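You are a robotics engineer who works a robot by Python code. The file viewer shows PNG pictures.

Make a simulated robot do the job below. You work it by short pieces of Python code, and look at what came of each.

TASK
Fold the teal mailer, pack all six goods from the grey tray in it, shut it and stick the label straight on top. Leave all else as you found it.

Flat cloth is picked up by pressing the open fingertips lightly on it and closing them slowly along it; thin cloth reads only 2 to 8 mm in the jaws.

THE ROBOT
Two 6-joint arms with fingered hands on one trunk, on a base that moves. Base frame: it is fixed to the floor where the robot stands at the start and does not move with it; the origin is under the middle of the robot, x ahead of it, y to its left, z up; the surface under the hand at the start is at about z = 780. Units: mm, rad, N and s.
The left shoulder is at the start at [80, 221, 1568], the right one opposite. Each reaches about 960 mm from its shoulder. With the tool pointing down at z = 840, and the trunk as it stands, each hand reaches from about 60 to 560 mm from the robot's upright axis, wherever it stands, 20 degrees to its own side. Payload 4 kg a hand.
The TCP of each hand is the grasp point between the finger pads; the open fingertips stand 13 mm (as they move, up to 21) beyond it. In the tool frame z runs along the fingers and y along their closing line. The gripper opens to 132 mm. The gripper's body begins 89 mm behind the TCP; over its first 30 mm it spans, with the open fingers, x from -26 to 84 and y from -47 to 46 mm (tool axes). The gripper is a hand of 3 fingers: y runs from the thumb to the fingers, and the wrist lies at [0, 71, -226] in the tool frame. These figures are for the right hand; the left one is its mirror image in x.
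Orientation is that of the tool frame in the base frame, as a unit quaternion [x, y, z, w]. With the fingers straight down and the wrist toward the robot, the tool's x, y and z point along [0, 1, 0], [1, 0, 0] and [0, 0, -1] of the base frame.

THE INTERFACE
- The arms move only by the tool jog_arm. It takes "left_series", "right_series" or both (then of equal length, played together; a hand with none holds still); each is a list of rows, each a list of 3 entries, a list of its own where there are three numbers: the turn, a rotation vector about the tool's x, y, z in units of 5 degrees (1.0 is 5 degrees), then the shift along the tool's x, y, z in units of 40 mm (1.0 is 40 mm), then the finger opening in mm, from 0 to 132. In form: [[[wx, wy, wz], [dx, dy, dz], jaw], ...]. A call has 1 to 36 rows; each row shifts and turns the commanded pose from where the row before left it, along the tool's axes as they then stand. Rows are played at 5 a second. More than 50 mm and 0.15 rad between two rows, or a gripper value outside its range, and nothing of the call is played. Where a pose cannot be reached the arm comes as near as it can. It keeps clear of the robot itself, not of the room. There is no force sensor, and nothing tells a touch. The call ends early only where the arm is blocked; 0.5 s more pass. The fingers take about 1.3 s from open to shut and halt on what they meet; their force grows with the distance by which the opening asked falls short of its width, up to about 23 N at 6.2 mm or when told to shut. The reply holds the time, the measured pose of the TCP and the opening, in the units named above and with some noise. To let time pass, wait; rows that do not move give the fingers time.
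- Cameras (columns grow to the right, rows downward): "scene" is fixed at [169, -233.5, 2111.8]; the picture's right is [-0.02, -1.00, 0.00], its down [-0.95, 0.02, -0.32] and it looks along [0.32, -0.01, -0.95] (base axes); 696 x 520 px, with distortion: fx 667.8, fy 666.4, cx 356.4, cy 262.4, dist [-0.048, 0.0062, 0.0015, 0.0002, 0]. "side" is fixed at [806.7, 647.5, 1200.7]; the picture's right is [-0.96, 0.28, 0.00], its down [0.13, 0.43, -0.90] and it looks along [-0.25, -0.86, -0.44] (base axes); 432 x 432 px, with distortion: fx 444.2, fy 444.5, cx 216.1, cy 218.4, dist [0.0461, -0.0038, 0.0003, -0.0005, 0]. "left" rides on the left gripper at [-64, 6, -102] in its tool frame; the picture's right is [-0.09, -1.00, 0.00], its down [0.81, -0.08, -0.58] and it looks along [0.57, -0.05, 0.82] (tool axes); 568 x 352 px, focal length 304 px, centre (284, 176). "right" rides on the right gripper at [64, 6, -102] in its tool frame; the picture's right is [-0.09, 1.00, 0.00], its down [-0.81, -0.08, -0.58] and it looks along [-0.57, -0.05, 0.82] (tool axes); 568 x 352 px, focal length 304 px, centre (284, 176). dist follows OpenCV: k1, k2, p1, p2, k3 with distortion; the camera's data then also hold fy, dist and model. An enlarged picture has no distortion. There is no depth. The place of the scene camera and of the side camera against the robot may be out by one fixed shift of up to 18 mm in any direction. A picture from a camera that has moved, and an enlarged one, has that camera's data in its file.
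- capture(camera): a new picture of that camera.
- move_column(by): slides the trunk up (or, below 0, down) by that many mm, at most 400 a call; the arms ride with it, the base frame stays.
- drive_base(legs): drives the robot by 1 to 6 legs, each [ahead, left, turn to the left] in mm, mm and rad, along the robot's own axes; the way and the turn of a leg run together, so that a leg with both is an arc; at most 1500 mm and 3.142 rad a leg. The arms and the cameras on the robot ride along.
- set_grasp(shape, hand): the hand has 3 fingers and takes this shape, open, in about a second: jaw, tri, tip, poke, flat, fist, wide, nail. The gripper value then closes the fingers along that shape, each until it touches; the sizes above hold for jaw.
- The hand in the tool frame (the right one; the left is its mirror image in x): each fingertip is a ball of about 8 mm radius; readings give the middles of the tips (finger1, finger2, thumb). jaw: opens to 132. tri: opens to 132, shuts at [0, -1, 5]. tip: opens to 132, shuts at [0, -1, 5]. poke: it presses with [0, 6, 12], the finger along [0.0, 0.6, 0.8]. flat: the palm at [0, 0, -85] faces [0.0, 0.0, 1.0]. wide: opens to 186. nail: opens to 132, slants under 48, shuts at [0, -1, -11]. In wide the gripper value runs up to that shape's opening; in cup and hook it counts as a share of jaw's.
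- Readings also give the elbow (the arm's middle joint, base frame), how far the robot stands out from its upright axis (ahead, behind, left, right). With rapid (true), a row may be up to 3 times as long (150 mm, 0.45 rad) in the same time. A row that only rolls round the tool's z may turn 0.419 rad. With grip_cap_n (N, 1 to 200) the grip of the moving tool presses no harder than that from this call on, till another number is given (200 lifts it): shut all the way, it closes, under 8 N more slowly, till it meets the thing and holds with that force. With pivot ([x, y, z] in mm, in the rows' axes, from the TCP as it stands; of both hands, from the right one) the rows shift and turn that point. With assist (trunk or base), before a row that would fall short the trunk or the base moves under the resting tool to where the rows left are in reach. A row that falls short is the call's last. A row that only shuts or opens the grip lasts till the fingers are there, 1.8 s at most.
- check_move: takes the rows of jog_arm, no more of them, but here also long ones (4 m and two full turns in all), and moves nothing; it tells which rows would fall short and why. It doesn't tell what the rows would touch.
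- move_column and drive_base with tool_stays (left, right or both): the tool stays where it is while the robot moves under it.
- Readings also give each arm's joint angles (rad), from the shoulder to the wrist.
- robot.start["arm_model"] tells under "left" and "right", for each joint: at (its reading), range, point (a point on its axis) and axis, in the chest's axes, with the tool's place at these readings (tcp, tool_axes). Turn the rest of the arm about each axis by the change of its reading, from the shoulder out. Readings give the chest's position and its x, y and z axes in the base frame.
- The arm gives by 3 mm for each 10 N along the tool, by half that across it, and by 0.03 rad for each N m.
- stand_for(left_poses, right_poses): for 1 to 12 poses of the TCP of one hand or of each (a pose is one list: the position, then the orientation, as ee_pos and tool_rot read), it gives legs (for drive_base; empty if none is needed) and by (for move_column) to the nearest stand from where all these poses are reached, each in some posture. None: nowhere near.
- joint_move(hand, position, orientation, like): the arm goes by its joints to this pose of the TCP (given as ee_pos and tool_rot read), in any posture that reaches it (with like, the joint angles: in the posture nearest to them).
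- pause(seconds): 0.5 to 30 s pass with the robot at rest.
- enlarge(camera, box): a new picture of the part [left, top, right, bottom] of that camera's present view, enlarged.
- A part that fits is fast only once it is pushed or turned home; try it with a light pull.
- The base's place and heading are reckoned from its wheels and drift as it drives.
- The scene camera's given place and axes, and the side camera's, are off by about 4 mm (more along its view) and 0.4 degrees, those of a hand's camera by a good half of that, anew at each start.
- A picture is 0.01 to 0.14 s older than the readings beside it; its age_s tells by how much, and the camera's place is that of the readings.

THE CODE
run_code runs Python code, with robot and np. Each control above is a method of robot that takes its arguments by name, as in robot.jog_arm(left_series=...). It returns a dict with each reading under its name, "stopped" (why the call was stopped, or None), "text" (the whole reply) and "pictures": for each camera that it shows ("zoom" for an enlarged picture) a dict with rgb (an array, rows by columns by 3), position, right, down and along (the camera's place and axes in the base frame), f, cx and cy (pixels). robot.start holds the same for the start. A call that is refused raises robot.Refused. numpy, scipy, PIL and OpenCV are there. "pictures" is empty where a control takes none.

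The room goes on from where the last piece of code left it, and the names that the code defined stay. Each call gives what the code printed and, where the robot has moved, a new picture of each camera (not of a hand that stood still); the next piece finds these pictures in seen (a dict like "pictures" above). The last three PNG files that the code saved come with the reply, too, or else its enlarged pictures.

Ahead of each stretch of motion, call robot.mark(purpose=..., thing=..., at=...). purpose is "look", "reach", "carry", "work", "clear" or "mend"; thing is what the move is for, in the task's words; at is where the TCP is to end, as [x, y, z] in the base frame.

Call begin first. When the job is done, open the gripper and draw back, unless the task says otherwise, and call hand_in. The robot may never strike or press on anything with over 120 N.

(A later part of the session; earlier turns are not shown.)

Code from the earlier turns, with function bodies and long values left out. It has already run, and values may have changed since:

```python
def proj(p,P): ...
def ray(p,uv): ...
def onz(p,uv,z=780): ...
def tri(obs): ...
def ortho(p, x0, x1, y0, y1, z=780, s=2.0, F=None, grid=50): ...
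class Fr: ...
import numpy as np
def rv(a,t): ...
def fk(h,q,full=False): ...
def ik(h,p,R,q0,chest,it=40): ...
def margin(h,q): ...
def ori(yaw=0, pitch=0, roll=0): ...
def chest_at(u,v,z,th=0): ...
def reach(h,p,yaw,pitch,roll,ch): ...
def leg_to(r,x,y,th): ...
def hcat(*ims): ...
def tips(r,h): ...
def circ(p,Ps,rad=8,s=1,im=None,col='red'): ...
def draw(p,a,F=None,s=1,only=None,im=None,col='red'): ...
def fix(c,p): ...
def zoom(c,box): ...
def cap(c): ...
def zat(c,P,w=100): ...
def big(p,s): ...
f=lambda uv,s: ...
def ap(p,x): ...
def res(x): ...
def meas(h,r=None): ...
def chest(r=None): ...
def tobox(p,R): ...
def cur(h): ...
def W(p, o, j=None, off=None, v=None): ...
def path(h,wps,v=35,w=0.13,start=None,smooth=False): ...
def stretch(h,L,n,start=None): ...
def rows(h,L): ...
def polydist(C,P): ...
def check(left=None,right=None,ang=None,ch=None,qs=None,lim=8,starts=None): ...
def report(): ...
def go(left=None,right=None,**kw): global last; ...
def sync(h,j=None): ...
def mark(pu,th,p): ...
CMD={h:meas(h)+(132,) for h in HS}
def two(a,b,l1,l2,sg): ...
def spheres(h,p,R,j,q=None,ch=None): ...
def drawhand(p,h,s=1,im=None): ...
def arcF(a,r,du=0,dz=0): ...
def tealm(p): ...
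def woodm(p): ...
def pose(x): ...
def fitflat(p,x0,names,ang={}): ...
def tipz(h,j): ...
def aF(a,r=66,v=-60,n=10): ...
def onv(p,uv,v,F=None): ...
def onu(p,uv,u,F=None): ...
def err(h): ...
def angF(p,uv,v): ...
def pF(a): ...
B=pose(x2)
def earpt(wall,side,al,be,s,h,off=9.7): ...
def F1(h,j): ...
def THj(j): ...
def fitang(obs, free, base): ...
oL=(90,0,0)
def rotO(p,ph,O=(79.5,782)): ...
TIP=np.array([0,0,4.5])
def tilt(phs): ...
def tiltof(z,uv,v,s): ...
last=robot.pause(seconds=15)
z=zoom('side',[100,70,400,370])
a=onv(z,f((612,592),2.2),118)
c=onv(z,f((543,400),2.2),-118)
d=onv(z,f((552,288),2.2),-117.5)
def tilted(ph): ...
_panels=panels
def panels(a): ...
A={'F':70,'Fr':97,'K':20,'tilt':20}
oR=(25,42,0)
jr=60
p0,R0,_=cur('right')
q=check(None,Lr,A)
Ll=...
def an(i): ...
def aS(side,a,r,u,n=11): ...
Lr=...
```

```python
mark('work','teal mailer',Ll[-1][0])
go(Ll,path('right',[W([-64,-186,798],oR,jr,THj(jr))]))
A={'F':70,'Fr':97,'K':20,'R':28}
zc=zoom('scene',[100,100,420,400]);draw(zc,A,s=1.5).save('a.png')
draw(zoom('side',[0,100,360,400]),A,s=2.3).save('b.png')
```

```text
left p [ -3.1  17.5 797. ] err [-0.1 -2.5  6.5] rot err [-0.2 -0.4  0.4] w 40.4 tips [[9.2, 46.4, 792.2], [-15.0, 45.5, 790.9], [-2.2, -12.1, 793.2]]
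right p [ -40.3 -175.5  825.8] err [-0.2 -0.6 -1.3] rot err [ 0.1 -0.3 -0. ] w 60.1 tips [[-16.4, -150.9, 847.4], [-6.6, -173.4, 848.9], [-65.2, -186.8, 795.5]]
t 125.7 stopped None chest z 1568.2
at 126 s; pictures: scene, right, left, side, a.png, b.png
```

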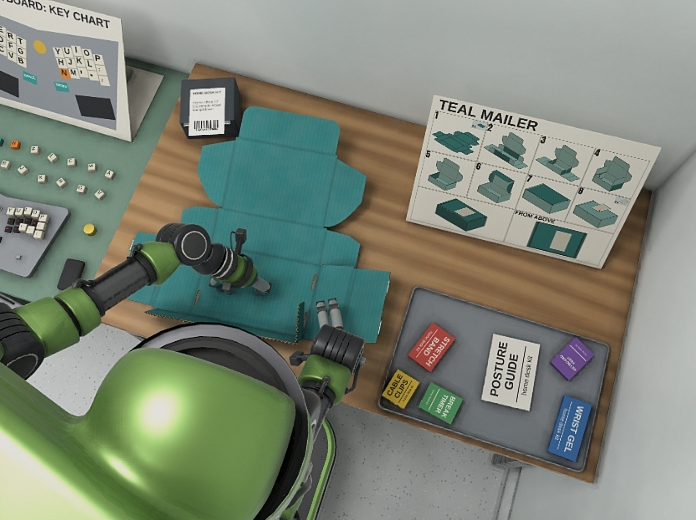

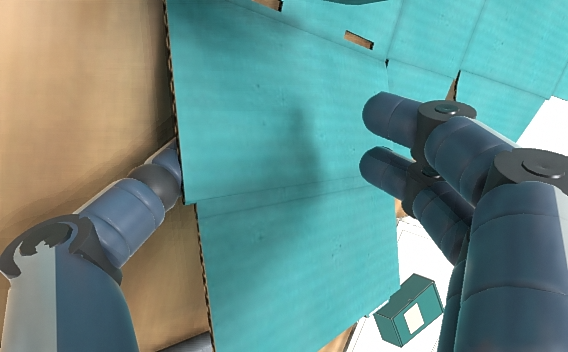

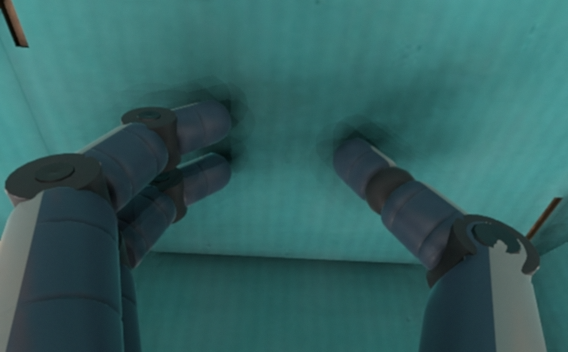

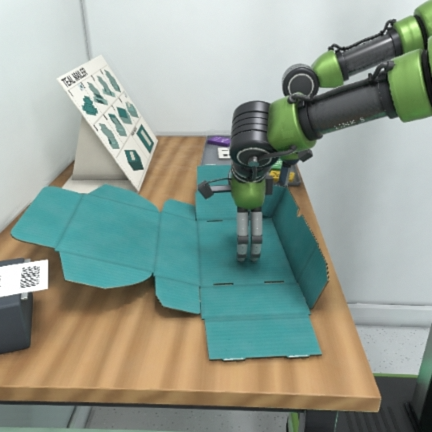

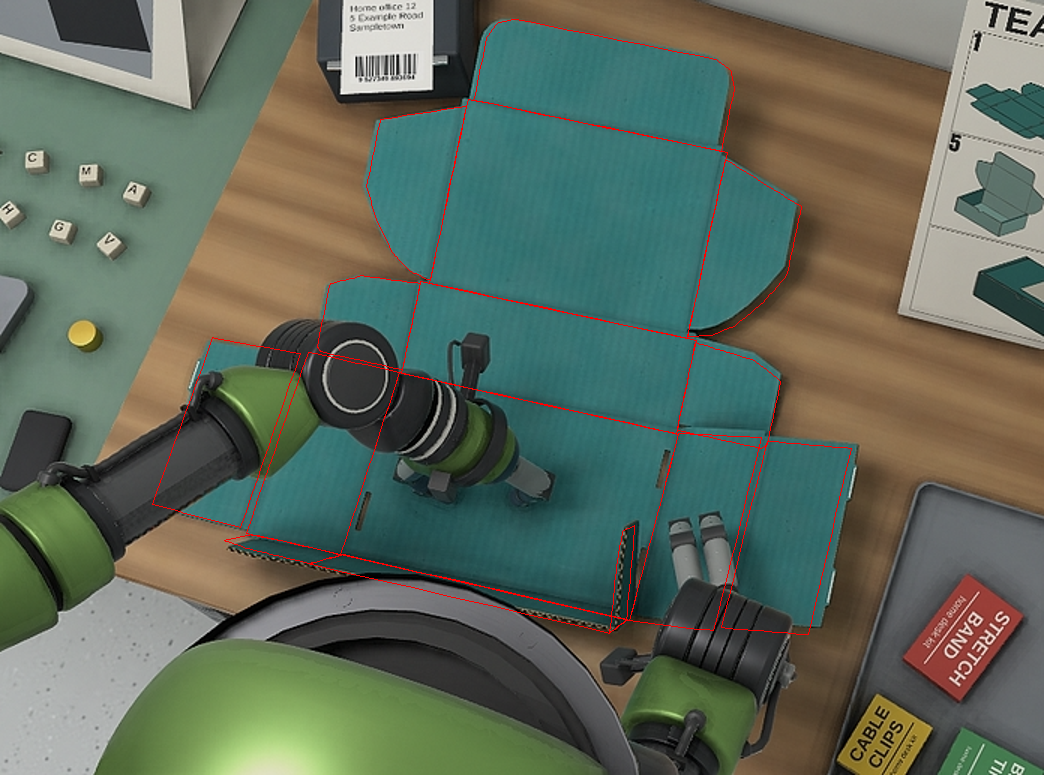

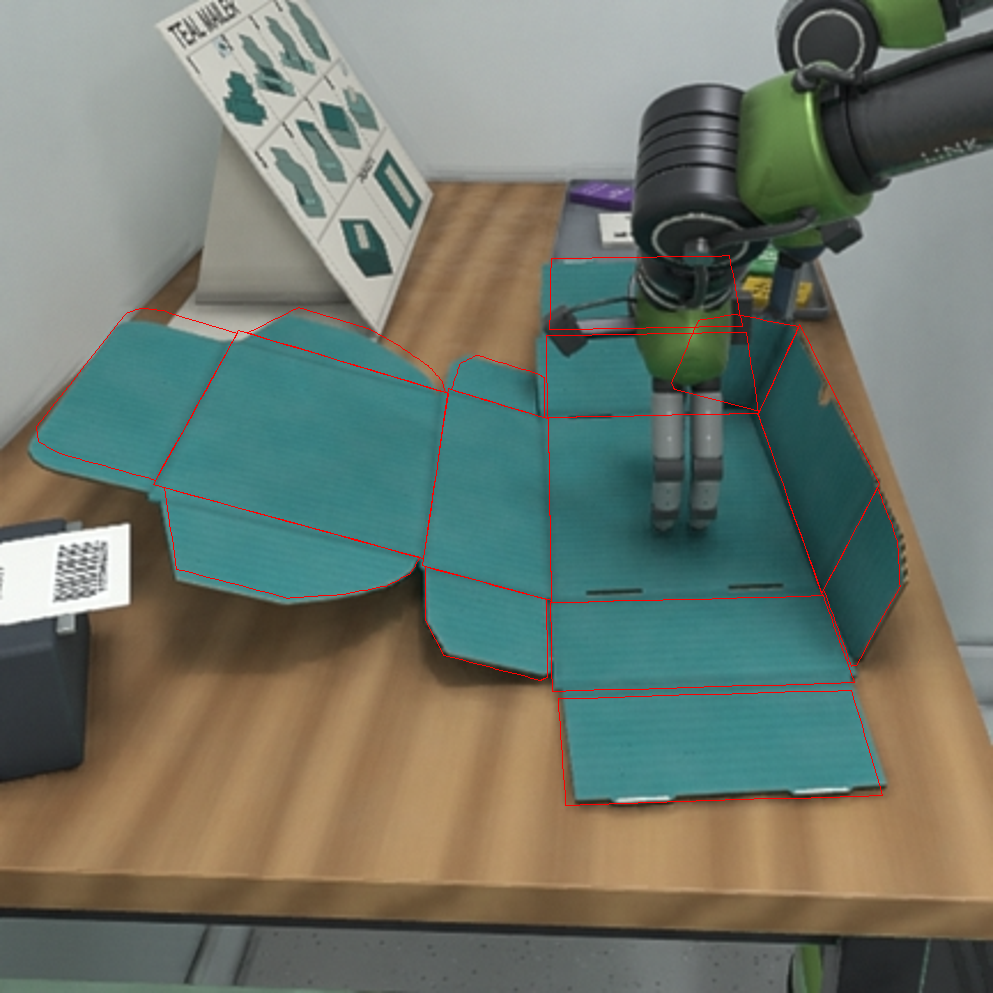

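```python
A={'F':70,'Fr':97,'K':20,'lid':-2,'R':27}
x2,_=fitflat(zc,[0,-1,0.6],['Kl','lid','T','Dl','Dr','Li','Kr'],A);print(x2,_)
B=pose(x2)
As=(29,36,43,49,53)
Lr=path('right',[W(aS(-1,a,68,-64),oR,jr,THj(jr)) for a in As])
check(None,Lr,lambda i:dict(A,R=As[i]+3))
mark('work','right side wall of the teal mailer',Lr[-1][0])
go(right=Lr)
draw(cap('right'),dict(A,R=55),s=1.5).save('a.png')
```

```text
[ 2.65 -1.47  1.19] -0.17880013453058674
rows 5 margins {'left': (np.float64(1.09), 'j6', 4), 'right': (np.float64(0.72), 'j2', 4)} max dq {'left': np.float64(0.05), 'right': np.float64(0.04)}
   right/thtip/R (4.6, 0); right/thd/R (-0.1, 0); right/thd/Ri (2.1, 0); hands ((90.2), 'thd', 'f1tip', 4)
left p [ -4.8  18.9 797. ] err [ 0.4 -2.7  6.5] rot err [-0.2 -0.3  0.5] w 40.0 tips [[8.0, 47.5, 792.2], [-16.2, 47.1, 790.9], [-4.5, -10.7, 793.2]]
right p [ -40.3 -157.4  855.6] err [-0.1  0.7 -3.2] rot err [ 0.  -0.3 -0.1] w 59.8 tips [[-16.3, -132.8, 877.2], [-6.6, -155.3, 878.7], [-63.9, -168.0, 825.7]]
t 127.1 stopped None chest z 1568.1
at 127 s; pictures: scene, right, side, a.png
```

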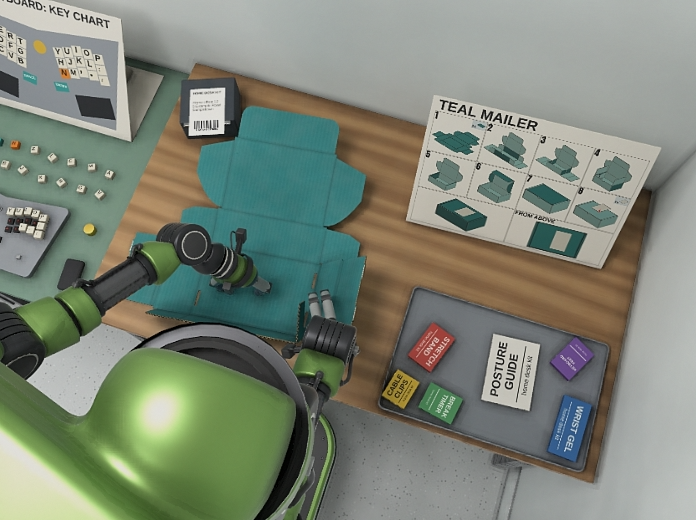

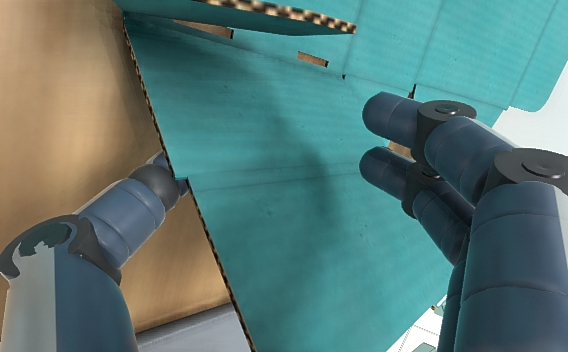

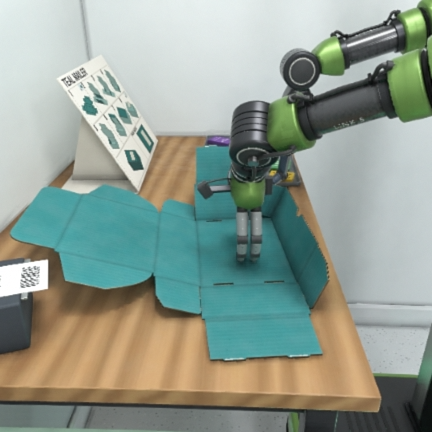

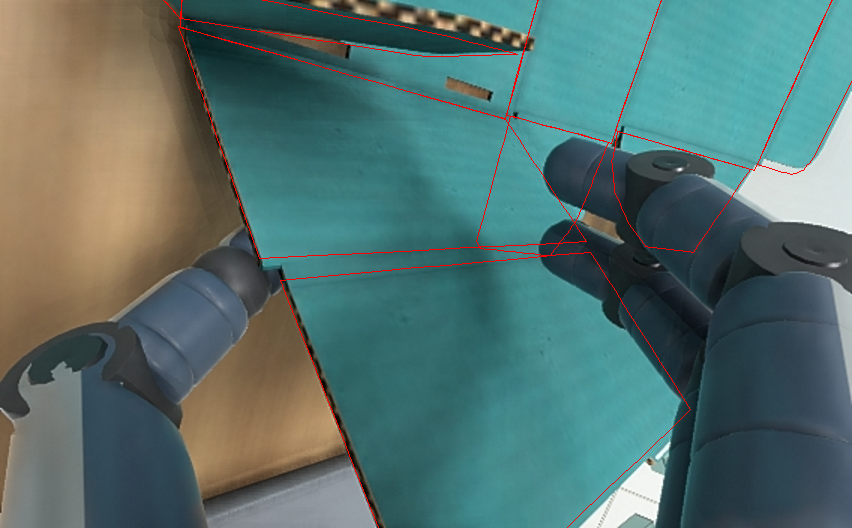

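```python
A={'F':70,'Fr':97,'K':20,'lid':-2,'R':26}
back=path('right',[W(aS(-1,a,68,-64),oR,jr,THj(jr)) for a in(42,31,22)]+[W([-92,-196,802],oR,jr,THj(jr),v=16),W([-128,-215,830],oR,jr,THj(jr),v=26),W([-118,-235,890],(35,35,-5),jr,THj(jr),v=34)])
check(None,back,A)
jb=50
def earseq(side,yw,al,seq,jb=50):
    return [W(earpt('K',side,a,be,s,h,off),(yw,pt,side*rl),jb,THj(jb)) for be,a,s,h,off,pt,rl in seq]
seqK=[(2,21,66,57,10.5,32,12),(14,25,63,56,10.5,31,13),(30,28,62,52,10.5,30,15),(47,28,62,46,10.5,28,17),(64,26,62,40,10.5,26,18),(81,22,62,36,10.5,24,18),(98,18,62,33,10.5,21,18),(114,15,62,32,10.5,18,17),(129,13,62,32,10.5,15,15),(142,11,62,32,11,13,13),(152,10,62,32,11.5,12,12)]
for H in(1568,1500):
  for yw in(75,90):
    ch=chest();ch=(ch[0]+[0,0,H-ch[0][2]],ch[1])
    app=path('right',[W([40,-250,905],(yw-15,32,-10),jb,THj(jb),v=40),W([130,-225,850],(yw,32,-12),jb,THj(jb),v=35),W([136,-212,795],(yw,32,-12),jb,THj(jb),v=22)],start=back[-1])
    E=path('right',earseq(-1,yw,20,seqK),start=app[-1])
    print(H,yw,len(app),len(E))
    q=check(None,back+app,A,ch=ch)
    k=len(E)-len(seqK)
    check(None,E,lambda i:dict(A,Kr=seqK[max(i-k,0)][0],K=seqK[max(i-k,0)][1]),ch=ch,qs=q)
```

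```text
rows 9 margins {'left': (np.float64(1.09), 'j6', 8), 'right': (np.float64(0.59), 'j2', 7)} max dq {'left': np.float64(0.05), 'right': np.float64(0.11)}
   right/thtip/R (-4.9, 1); right/thd/R (-8.3, 1); right/thd/Ri (-3.7, 1); hands ((94.1), 'thd', 'f1tip', 0); right/thtip/Ri (7.9, 1)
1568 75 10 11
rows 19 margins {'left': (np.float64(1.09), 'j6', 18), 'right': (np.float64(0.56), 'j6', 11)} max dq {'left': np.float64(0.05), 'right': np.float64(0.16)}
   right/thtip/R (-4.9, 1); right/thd/R (-8.3, 1); right/thd/Ri (-3.7, 1); hands ((94.1), 'thd', 'f1tip', 0); right/thtip/Ri (7.9, 1); right/thtip/table (6.1, 18)
rows 11 margins {'left': (np.float64(1.09), 'j6', 10), 'right': (np.float64(0.55), 'j6', 9)} max dq {'left': 0, 'right': np.float64(0.14)}
   right/thtip/table (5.9, 0); right/thtip/Kr (0.7, 3); right/thd/Kr (-6.8, 0); hands ((-6.4), 'palm', 'cam', 10)
1568 90 12 11
rows 21 margins {'left': (np.float64(1.09), 'j6', 20), 'right': (np.float64(0.59), 'j2', 7)} max dq {'left': np.float64(0.05), 'right': np.float64(0.17)}
   right/thtip/R (-4.9, 1); right/thd/R (-8.3, 1); right/thd/Ri (-3.7, 1); hands ((94.1), 'thd', 'f1tip', 0); right/thtip/Ri (7.9, 1); right/thtip/table (6.1, 20)
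rows 11 margins {'left': (np.float64(1.09), 'j6', 10), 'right': (np.float64(0.67), 'j6', 10)} max dq {'left': 0, 'right': np.float64(0.14)}
   right/thtip/table (5.9, 0); right/thtip/Kr (0.6, 1); right/thd/Kr (-5.9, 0); hands ((2.8), 'cam', 'f1m', 10)
1500 75 10 11
rows 19 margins {'left': (np.float64(0.92), 'j6', 0), 'right': (np.float64(0.37), 'j6', 11)} max dq {'left': np.float64(0.25), 'right': np.float64(0.2)}
   right/thtip/R (-4.9, 1); right/thd/R (-8.3, 1); right/thd/Ri (-3.7, 1); hands ((94.1), 'thd', 'f1tip', 0); right/thtip/Ri (7.9, 1); right/thtip/table (6.1, 18)
rows 11 margins {'left': (np.float64(0.92), 'j6', 0), 'right': (np.float64(0.35), 'j6', 10)} max dq {'left': 0, 'right': np.float64(0.11)}
   right/thtip/table (5.9, 0); right/thtip/Kr (0.7, 3); right/thd/Kr (-6.8, 0); hands ((-6.4), 'palm', 'cam', 10)
1500 90 12 11
rows 21 margins {'left': (np.float64(0.92), 'j6', 0), 'right': (np.float64(0.38), 'j4', 8)} max dq {'left': np.float64(0.25), 'right': np.float64(0.2)}
   right/thtip/R (-4.9, 1); right/thd/R (-8.3, 1); right/thd/Ri (-3.7, 1); hands ((94.1), 'thd', 'f1tip', 0); right/thtip/Ri (7.9, 1); right/thtip/table (6.1, 20)
rows 11 margins {'left': (np.float64(0.92), 'j6', 0), 'right': (np.float64(0.47), 'j6', 10)} max dq {'left': 0, 'right': np.float64(0.12)}
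   right/thtip/table (5.9, 0); right/thtip/Kr (0.6, 1); right/thd/Kr (-5.9, 0); hands ((2.8), 'cam', 'f1m', 10)
at 127 s; pictures: none, as the robot has not moved
```

```python
yw=88;jb=42
app=path('right',[W([40,-250,905],(yw-15,34,-10),jb,THj(jb),v=40),W([130,-228,850],(yw,38,-12),jb,THj(jb),v=35),W([137,-212,795],(yw,38,-12),jb,THj(jb),v=22)],start=back[-1])
check(None,back+app,A)
mark('reach','right back ear of the teal mailer',app[-1][0])
go(right=back+app)
draw(cap('right'),A,s=1.5).save('a.png')
draw(zoom('scene',[180,160,420,380]),A,s=1.4).save('b.png')
```

```text
rows 21 margins {'left': (np.float64(1.09), 'j6', 20), 'right': (np.float64(0.59), 'j2', 7)} max dq {'left': np.float64(0.05), 'right': np.float64(0.19)}
   right/thtip/R (-4.9, 1); right/thd/R (-8.3, 1); right/thd/Ri (-3.7, 1); hands ((94.1), 'thd', 'f1tip', 0); right/thtip/Ri (7.9, 1); right/thtip/table (6.1, 20)
left p [ -4.9  19.1 797. ] err [ 0.3 -2.5  6.5] rot err [ 0.1 -0.2  0.3] w 39.0 tips [[8.0, 47.7, 792.3], [-16.2, 47.4, 791.1], [-5.6, -7.7, 793.1]]
right p [ -95.2 -196.8  850.9] err [-228.5   -6.2   34.8] rot err [ 10.8   7.9 -62.3] w 59.8 tips [[-71.4, -172.2, 872.6], [-61.6, -194.7, 874.0], [-118.8, -207.4, 820.9]]
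t 129.1 stopped None chest z 1568.0
at 129 s; pictures: scene, right, side, a.png, b.png
```

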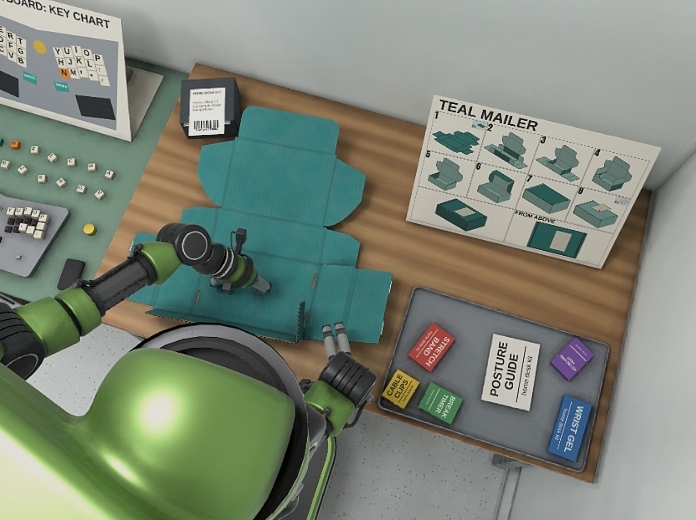

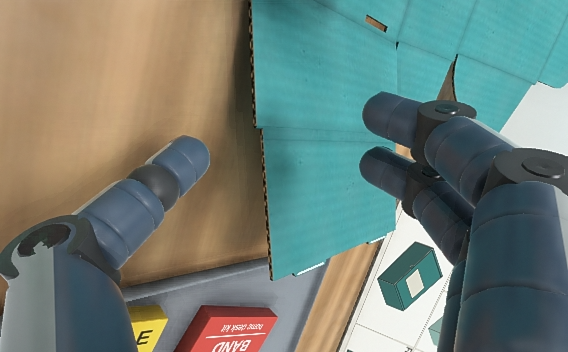

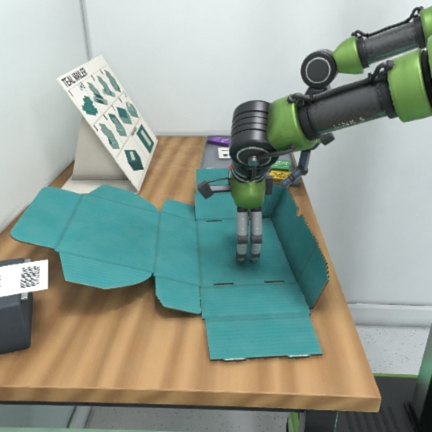

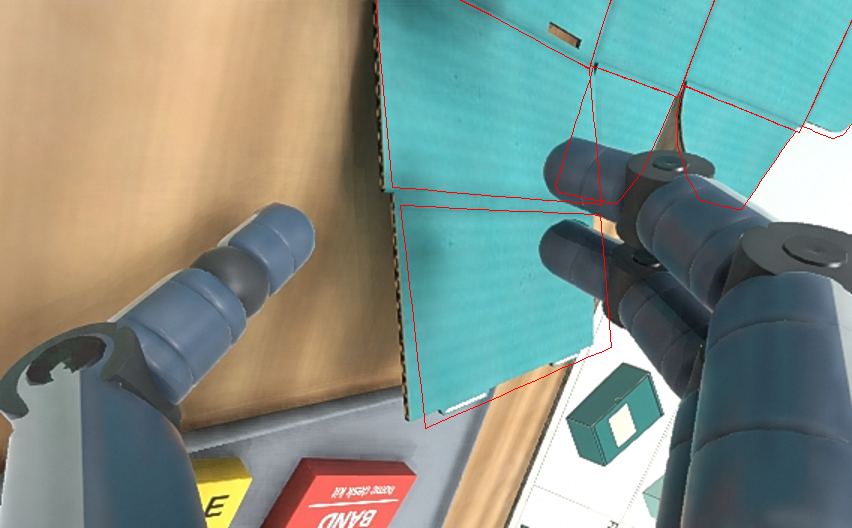

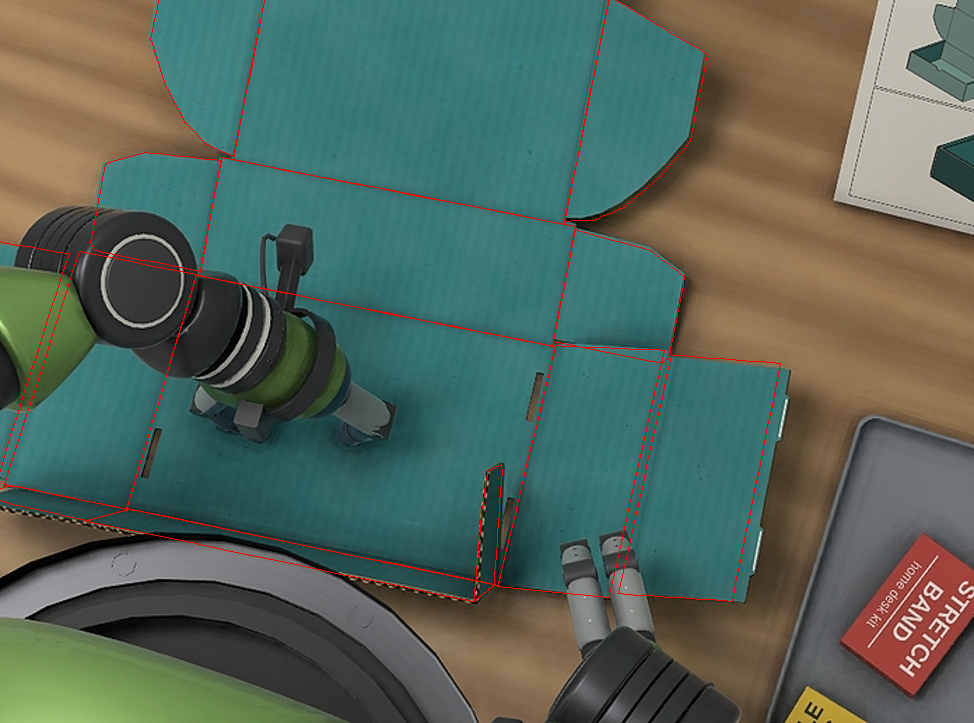

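```python
print(last['text']); print([k for k in last])
```

```text
t: 129.1
left_ee_pos: [565.5, -1.6, 797.0]
left_tool_rot: [0.115, 0.993, 0.001, 0.002]
left_width: 39.0
left_shape: wide
left_fingertips: [[-12.4, 28.8, 4.8], [11.8, 28.1, 5.9], [0.3, -26.8, 3.8]]
left_joint angles: [-0.454, -0.059, 0.0, 1.23, 0.761, -0.922, 1.709]
left_elbow: [363.5, 278.3, 1188.1]
right_ee_pos: [431.2, -193.3, 850.9]
right_tool_rot: [0.582, 0.728, 0.282, 0.226]
right_width: 59.8
right_shape: jaw
right_fingertips: [[12.2, 38.3, 5.6], [-12.3, 38.8, 4.1], [0.4, -39.3, 4.7]]
right_joint angles: [0.298, -0.539, 0.0, 1.735, 0.031, -1.169, -0.848]
right_elbow: [87.6, -40.5, 1225.2]
right hand out of reach, approached as far as the arm can: row 7 (row 7: the arm would meet the robot's body; short by 14.0 mm and 0.0 rad)
right joints allow a turn about the tool's z of: [0.0, -1.396]
trunk travel left (down, up): [-820.0, 20.0]
robot x, y, heading: [208.1, 101.3, -0.317]
stands out: [460.0, 290.0, 316.0, 313.0]
chest position: [208.1, 101.7, 1568.0]
chest axes: [[0.9507, -0.3101, 0.0], [0.3101, 0.9507, 0.0003], [-0.0001, -0.0003, 1.0]]
['stopped', 'text', 't', 'left_ee_pos', 'left_tool_rot', 'left_width', 'left_shape', 'left_fingertips', 'left_joint angles', 'left_elbow', 'right_ee_pos', 'right_tool_rot', 'right_width', 'right_shape', 'right_fingertips', 'right_joint angles', 'right_elbow', 'right hand out of reach, approached as far as the arm can', "right joints allow a turn about the tool's z of", 'trunk travel left (down, up)', 'robot x, y, heading', 'stands out', 'chest position', 'chest axes', 'pictures']
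at 129 s; pictures: none, as the robot has not moved
```

```python
lib=r'''
def pad(L,n): return L+[L[-1]]*(n-len(L))
def cm(left=None,right=None,show=True):
    Ls={h:L for h,L in(('left',left),('right',right)) if L};n=max(len(L) for L in Ls.values())
    Ls={h:pad(L,n) for h,L in Ls.items()}
    if n>36:
        idx=np.unique(np.round(np.linspace(0,n-1,36)).astype(int));Ls={h:[L[i] for i in idx] for h,L in Ls.items()}
    t=robot.check_move(**{h+'_series':rows(h,L) for h,L in Ls.items()})['text'];ok=t.startswith('every row is in reach')
    if show or not ok: print('check_move:',t.split('\n')[0][:400] if ok else t[:600])
    return ok
def go(left=None,right=None,force=False,**kw):
    global last
    if not cm(left,right,False) and not force: raise Exception('not in reach')
    Ls={h:L for h,L in(('left',left),('right',right)) if L};n=max(len(L) for L in Ls.values())
    Ls={h:pad(L,n) for h,L in Ls.items()}
    for a in range(0,n,36):
        last=robot.jog_arm(**{h+'_series':rows(h,L[a:a+36]) for h,L in Ls.items()},**kw)
        for h,L in Ls.items():
            p,R,j=L[a:a+36][-1];CMD[h]=(B(p),B.R@R,j)
        if last['stopped'] or 'out of reach' in last['text']:
            print('STOPPED',last['text']);report();raise Exception('stopped')
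    report();return last
'''
open('lib6.py','w').write(lib); exec(lib)
sync('right',60)
A['R']=23
app=path('right',[W([-104,-225,875],(30,36,-3),jr,THj(jr),v=30),W([-50,-245,900],(50,34,-8),jb,THj(jb),v=36),W([50,-250,900],(yw-12,35,-10),jb,THj(jb),v=40),W([130,-228,850],(yw,38,-12),jb,THj(jb),v=35),W([137,-212,795],(yw,38,-12),jb,THj(jb),v=22)])
check(None,app,A)
go(right=app)
draw(cap('right'),A,s=1.5).save('a.png')
```

```text
rows 15 margins {'left': (np.float64(1.09), 'j6', 14), 'right': (np.float64(0.6), 'j6', 3)} max dq {'left': np.float64(0.05), 'right': np.float64(0.17)}
   hands ((145.7), 'thd', 'f1tip', 0); right/thtip/table (6.1, 14)
left p [ -4.9  19.1 797.2] err [ 0.3 -2.5  6.7] rot err [ 0.  -0.1  0.3] w 37.9 tips [[8.0, 47.7, 792.4], [-16.2, 47.4, 791.3], [-5.6, -7.7, 793.4]]
right p [ 134.2 -191.6  815.9] err [ 1.  -0.9 -0.2] rot err [ 0.1 -0.  -0.1] w 41.8 tips [[120.9, -164.6, 826.4], [144.0, -166.0, 831.5], [138.2, -212.5, 794.3]]
t 132.7 stopped None chest z 1568.7
at 133 s; pictures: scene, right, side, a.png
```

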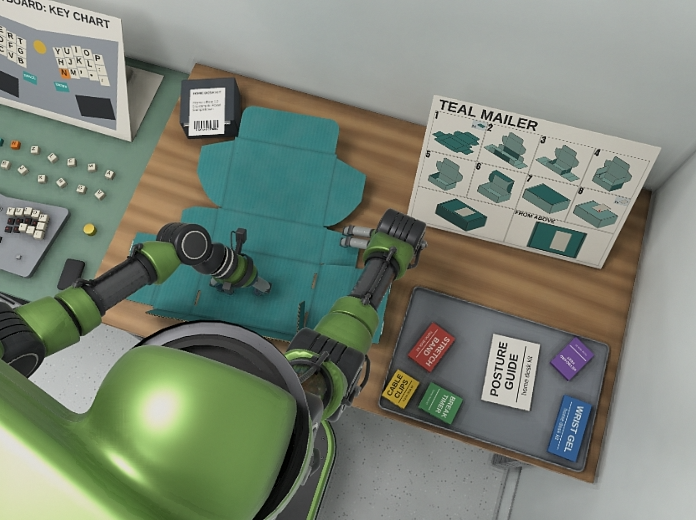

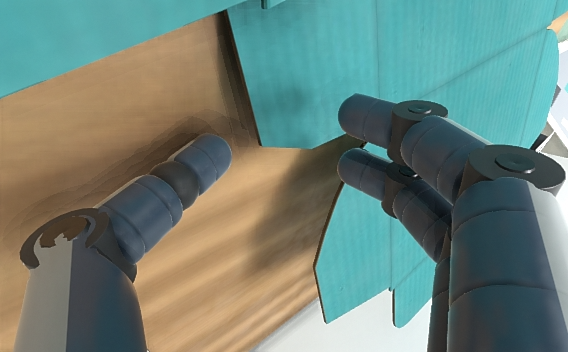

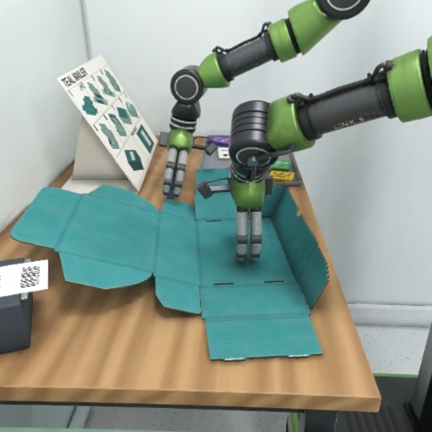

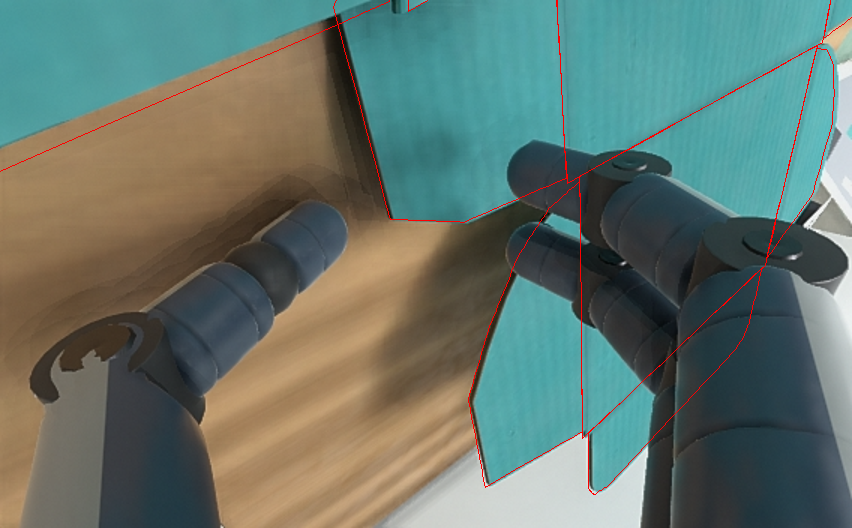

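```python
seqK=[(2,21,66,57,10.5,38,12,42),(14,24,63,56,10.5,36,13,40),(30,27,62,52,10.5,33,15,36),(47,27,62,46,10.5,30,17,32),(64,25,62,40,10.5,27,18,28),(81,22,62,36,10.5,24,18,24),(98,18,62,34,10.5,21,18,20),(114,15,61,34,10.5,18,17,18),(128,13,60,34,10.5,16,15,16),(140,12,60,34,11,15,14,16),(150,11,60,34,11.5,14,13,16)]
def earseq(side,yw,seq): return [W(earpt('K',side,a,be,s,h,off),(yw,pt,side*rl if yw*side<0 else -side*rl),j,THj(j)) for be,a,s,h,off,pt,rl,j in seq]
E=path('right',[W([136,-198,792.5],(yw,38,-12),jb,THj(jb),v=8)]+earseq(-1,yw,seqK))
k=len(E)-len(seqK)
check(None,E,lambda i:dict(A,Kr=seqK[max(i-k,0)][0],K=seqK[max(i-k,0)][1]))
mark('work','right back ear of the teal mailer',E[-1][0])
go(right=E)
pk=cap('right');draw(pk,dict(A,K=11,Kr=150),s=1.5,only=['K','Kr','base']).save('a.png')
zk=zat('side',[110,-70,820],110);draw(zk,dict(A,K=11,Kr=150),s=2,only=['K','Kr','base']).save('b.png')
```

```text
rows 13 margins {'left': (np.float64(1.09), 'j6', 0), 'right': (np.float64(0.71), 'j6', 12)} max dq {'left': np.float64(0.05), 'right': np.float64(0.16)}
   right/thtip/table (3.6, 1); right/thtip/Kr (0.6, 2); hands ((29.5), 'palm', 'cam', 12); right/thd/table (7.3, 1); right/thd/Kr (-4.5, 2); right/f1tip/Kr (6.2, 10); right/f2tip/Kr (5.6, 10)
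left p [ -6.5  19.5 797.8] err [-1.3 -2.   7.3] rot err [-0.3 -0.   0.3] w 40.6 tips [[5.9, 48.3, 792.3], [-18.8, 48.8, 792.2], [-6.3, -10.9, 793.9]]
right p [105.3 -57.6 834.9] err [ 1.3 -1.9 -0.6] rot err [-0.3  0.3  0. ] w 15.1 tips [[95.7, -41.4, 830.6], [117.7, -40.6, 836.9], [106.7, -75.0, 826.2]]
t 135.9 stopped None chest z 1568.4
at 136 s; pictures: scene, right, side, a.png, b.png
```

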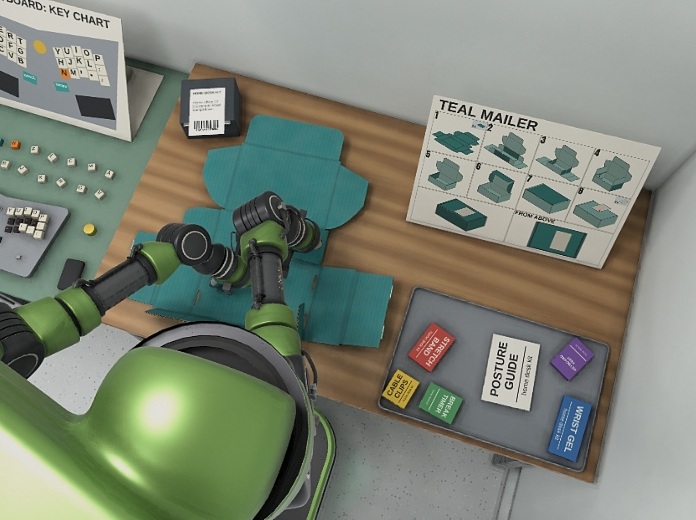

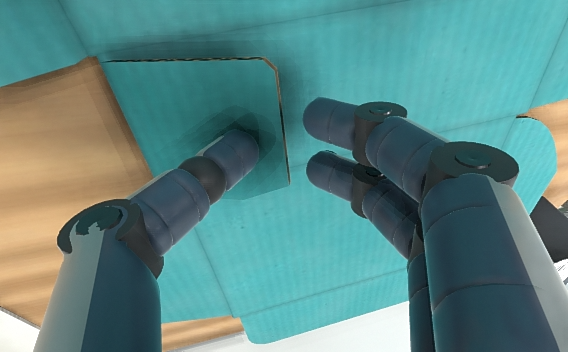

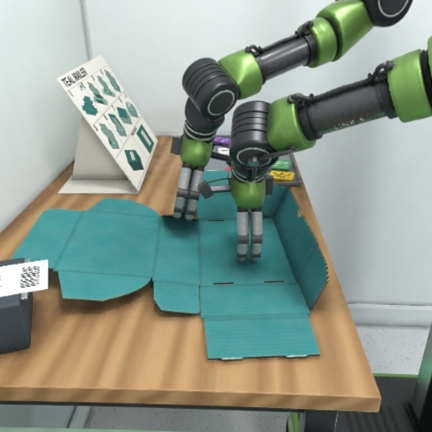

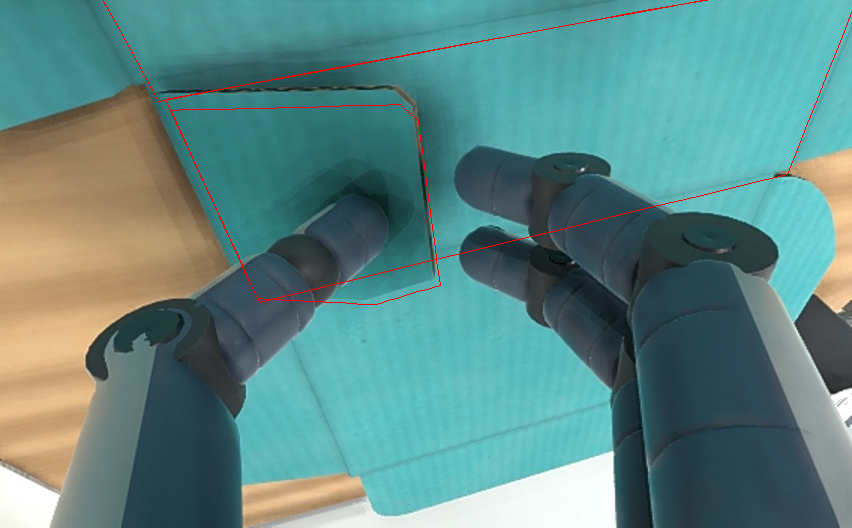

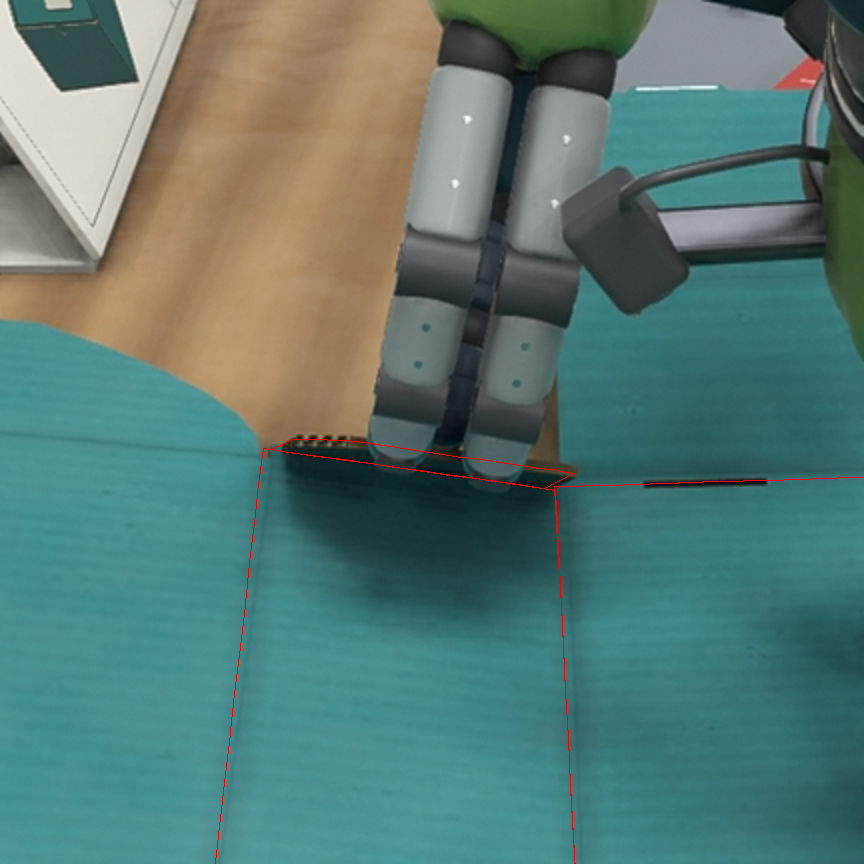

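```python
go(right=path('right',earseq(-1,yw,[(156,10,60,34,11.5,14,13,16)])))
last=robot.pause(seconds=3)
seqU=[(142,13,60,34,11,15,14,16),(124,15,61,36,10.5,17,16,18),(105,18,62,38,10.5,20,18,22),(88,20,64,40,10.5,24,18,30),(72,20,70,42,10.5,30,16,44)]
E=path('right',earseq(-1,yw,seqU))
mark('clear','right back ear of the teal mailer',E[-1][0])
go(right=E)
A={'F':70,'Fr':97,'K':19,'lid':-2,'R':23,'Kr':88}
pk=cap('right');draw(pk,A,s=1.5,only=['K','Kr','base']).save('a.png')
zk=zat('side',[110,-110,830],110);draw(zk,A,s=2,only=['K','Kr','base']).save('b.png')
```

```text
left p [ -5.7  19.5 796.9] err [-0.5 -2.1  6.4] rot err [0.3 0.  0.4] w 41.3 tips [[7.1, 47.9, 792.2], [-17.5, 47.6, 791.4], [-6.3, -9.7, 792.3]]
right p [106.2 -54.1 829.9] err [ 0.5 -2.3 -0.2] rot err [-0.3  0.4  0. ] w 16.6 tips [[96.6, -38.0, 825.6], [118.6, -37.2, 831.8], [108.0, -69.4, 822.4]]
t 136.8 stopped None chest z 1568.3
left p [ -5.2  21.6 797.9] err [-0.  -0.   7.4] rot err [ 0.1 -0.2  0.4] w 37.5 tips [[6.7, 46.6, 793.3], [-16.8, 46.6, 794.2], [-6.1, -2.7, 795.0]]
right p [  94.3 -123.2  873.6] err [ 1.4  0.9 -0.5] rot err [0.2 0.1 0.1] w 42.6 tips [[80.6, -94.1, 881.2], [104.3, -96.2, 887.7], [98.4, -148.3, 854.4]]
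t 141.4 stopped None chest z 1568.4
at 141 s; pictures: scene, right, left, side, a.png, b.png
```

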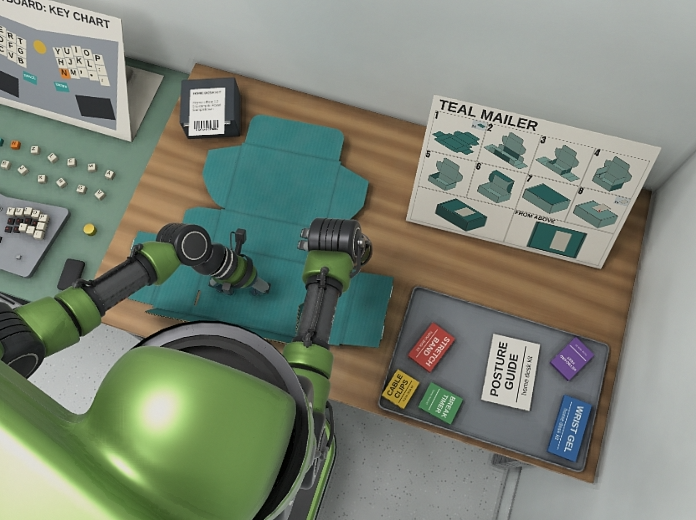

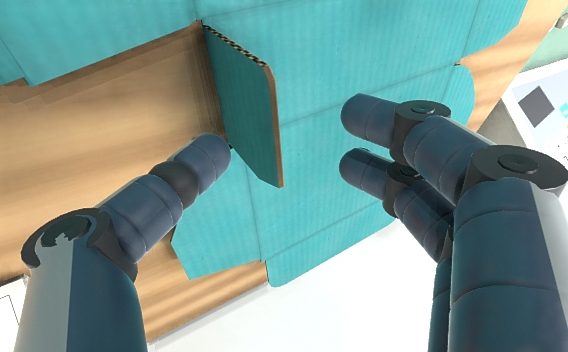

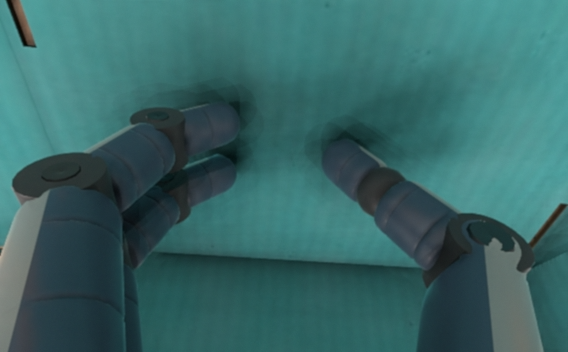

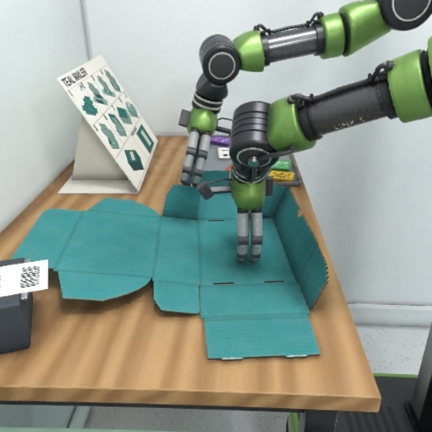

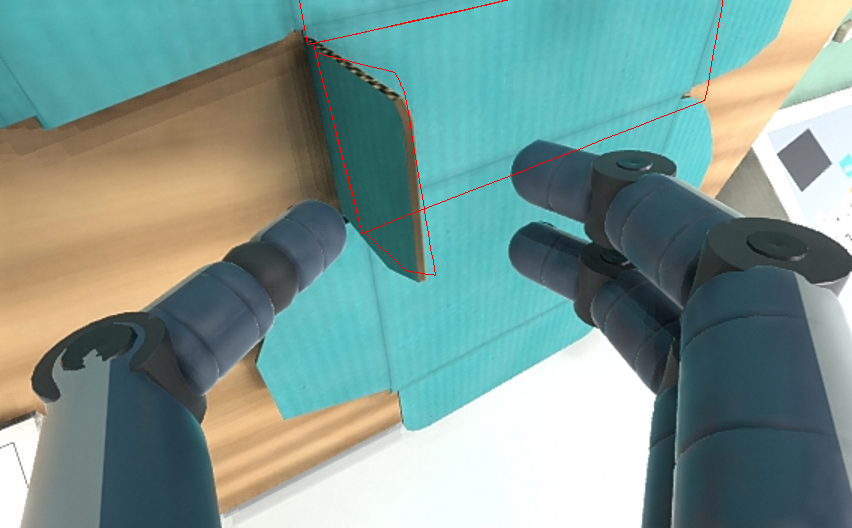

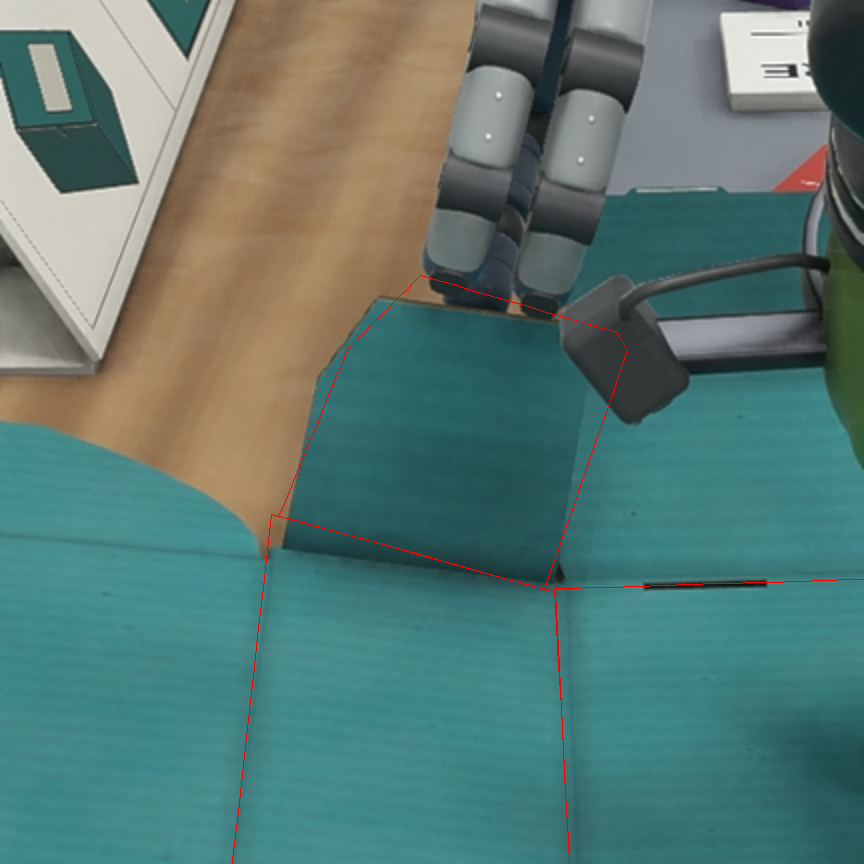

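```python
A.update(K=10,Kr=86)
def earmid(wall,side,al,be,s,h): return earpt(wall,side,al,be,s,h,0)
def oK(al): return (90,3,-np.interp(al,[10,78],[6,20]))
P1=earmid('K',-1,10,87,54,38)
Lr=path('right',[W(P1+[-2,-3,12],(89,12,-10),40,TIP,v=14),W(P1,oK(10),26,TIP,v=8),W(P1,oK(10),10,TIP),W(P1,oK(10),0,TIP),W(P1,oK(10),0,TIP)])
als=(14,22,32,42,52,62,70,76,79)
L2=path('right',[W(earmid('K',-1,a,88,54,38),oK(a),0,TIP) for a in als],start=Lr[-1])
q=check(None,Lr,A)
check([cur('left')],L2,lambda i:dict(A,K=als[i]),qs=q)
mark('reach','right back ear of the teal mailer',Lr[-1][0])
go(right=Lr,grip_cap_n=9)
```

```text
rows 8 margins {'left': (np.float64(1.09), 'j6', 0), 'right': (np.float64(0.57), 'j6', 4)} max dq {'left': np.float64(0.05), 'right': np.float64(0.12)}
   hands ((74.1), 'wrist', 'wrist', 7); right/f1tip/Kr (0.0, 6); right/f2tip/Kr (-0.1, 6); right/thtip/Kr (-1.5, 6); right/f1d/Kr (7.8, 6); right/f2d/Kr (7.7, 7); right/thd/Kr (4.2, 7)
rows 9 margins {'left': (np.float64(1.09), 'j6', 0), 'right': (np.float64(0.57), 'j6', 1)} max dq {'left': 0, 'right': np.float64(0.07)}
   left/f1tip/table (-2.5, 8); left/f1d/table (6.0, 8); left/f2tip/table (-2.5, 8); left/f2d/table (6.0, 8); left/thtip/table (-2.5, 8); left/thd/table (6.6, 0); right/f1tip/Kr (1.0, 0); right/f2tip/Kr (0.2, 8); right/thtip/Kr (-2.4, 8); right/thd/Kr (3.2, 0); hands ((45.7), 'thd', 'f1m', 8); right/f2d/Kr (7.7, 8)
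left p [ -5.2  21.5 797.9] err [-0.  -0.1  7.4] rot err [ 0.2 -0.1  0.4] w 37.6 tips [[6.7, 46.5, 793.3], [-16.8, 46.5, 794.3], [-6.2, -3.4, 795.0]]
right p [ 108.2 -120.5  845.3] err [ 1.1  0.  -0.9] rot err [0.  0.3 0.1] w 0.8 tips [[96.4, -113.8, 840.1], [120.4, -113.2, 842.0], [109.4, -129.1, 842.2]]
t 144.8 stopped None chest z 1568.3
at 145 s; pictures: scene, right, side
```

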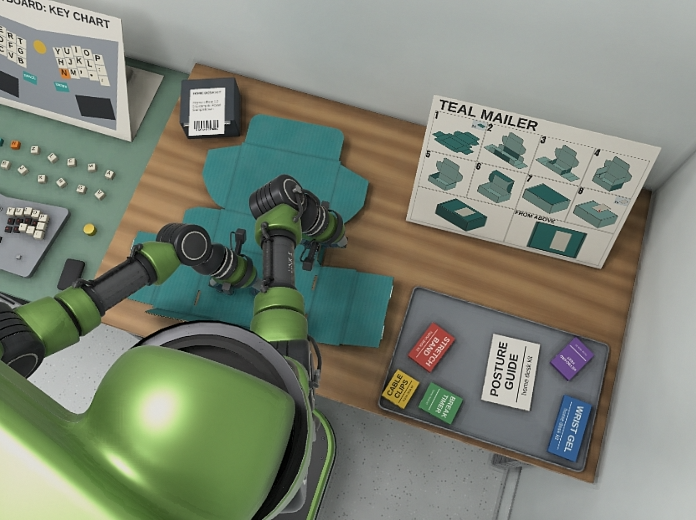

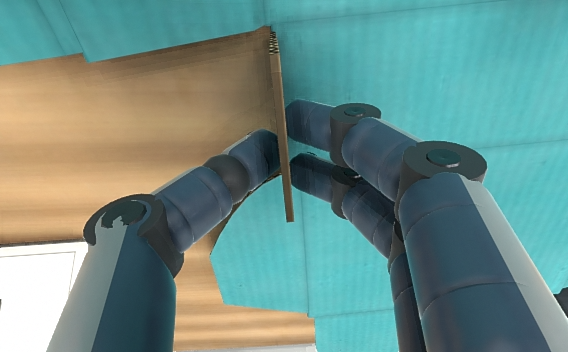

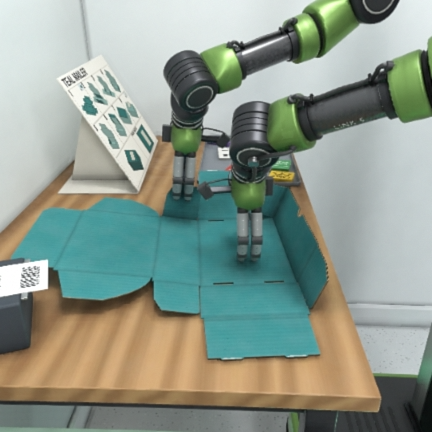

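```python
mark('work','back wall of the teal mailer',L2[-1][0])
go(right=L2,grip_cap_n=14)
zk=zoom('side',[60,30,360,330]);draw(zk,dict(A,K=76,lid=0),s=2.2).save('b.png')
```

```text
left p [ -6.2  21.6 796.7] err [-1.  -0.   6.2] rot err [ 0.1 -0.1  0.3] w 37.9 tips [[5.8, 46.6, 792.1], [-17.7, 46.7, 793.0], [-7.2, -3.3, 793.8]]
right p [  34.6 -119.7  835.8] err [ 2.4 -0.1  2. ] rot err [-0.  -0.2  0.1] w 1.2 tips [[25.3, -111.9, 826.4], [46.7, -112.8, 836.2], [36.2, -125.9, 832.8]]
t 147.2 stopped None chest z 1567.9
at 147 s; pictures: scene, right, side, b.png
```

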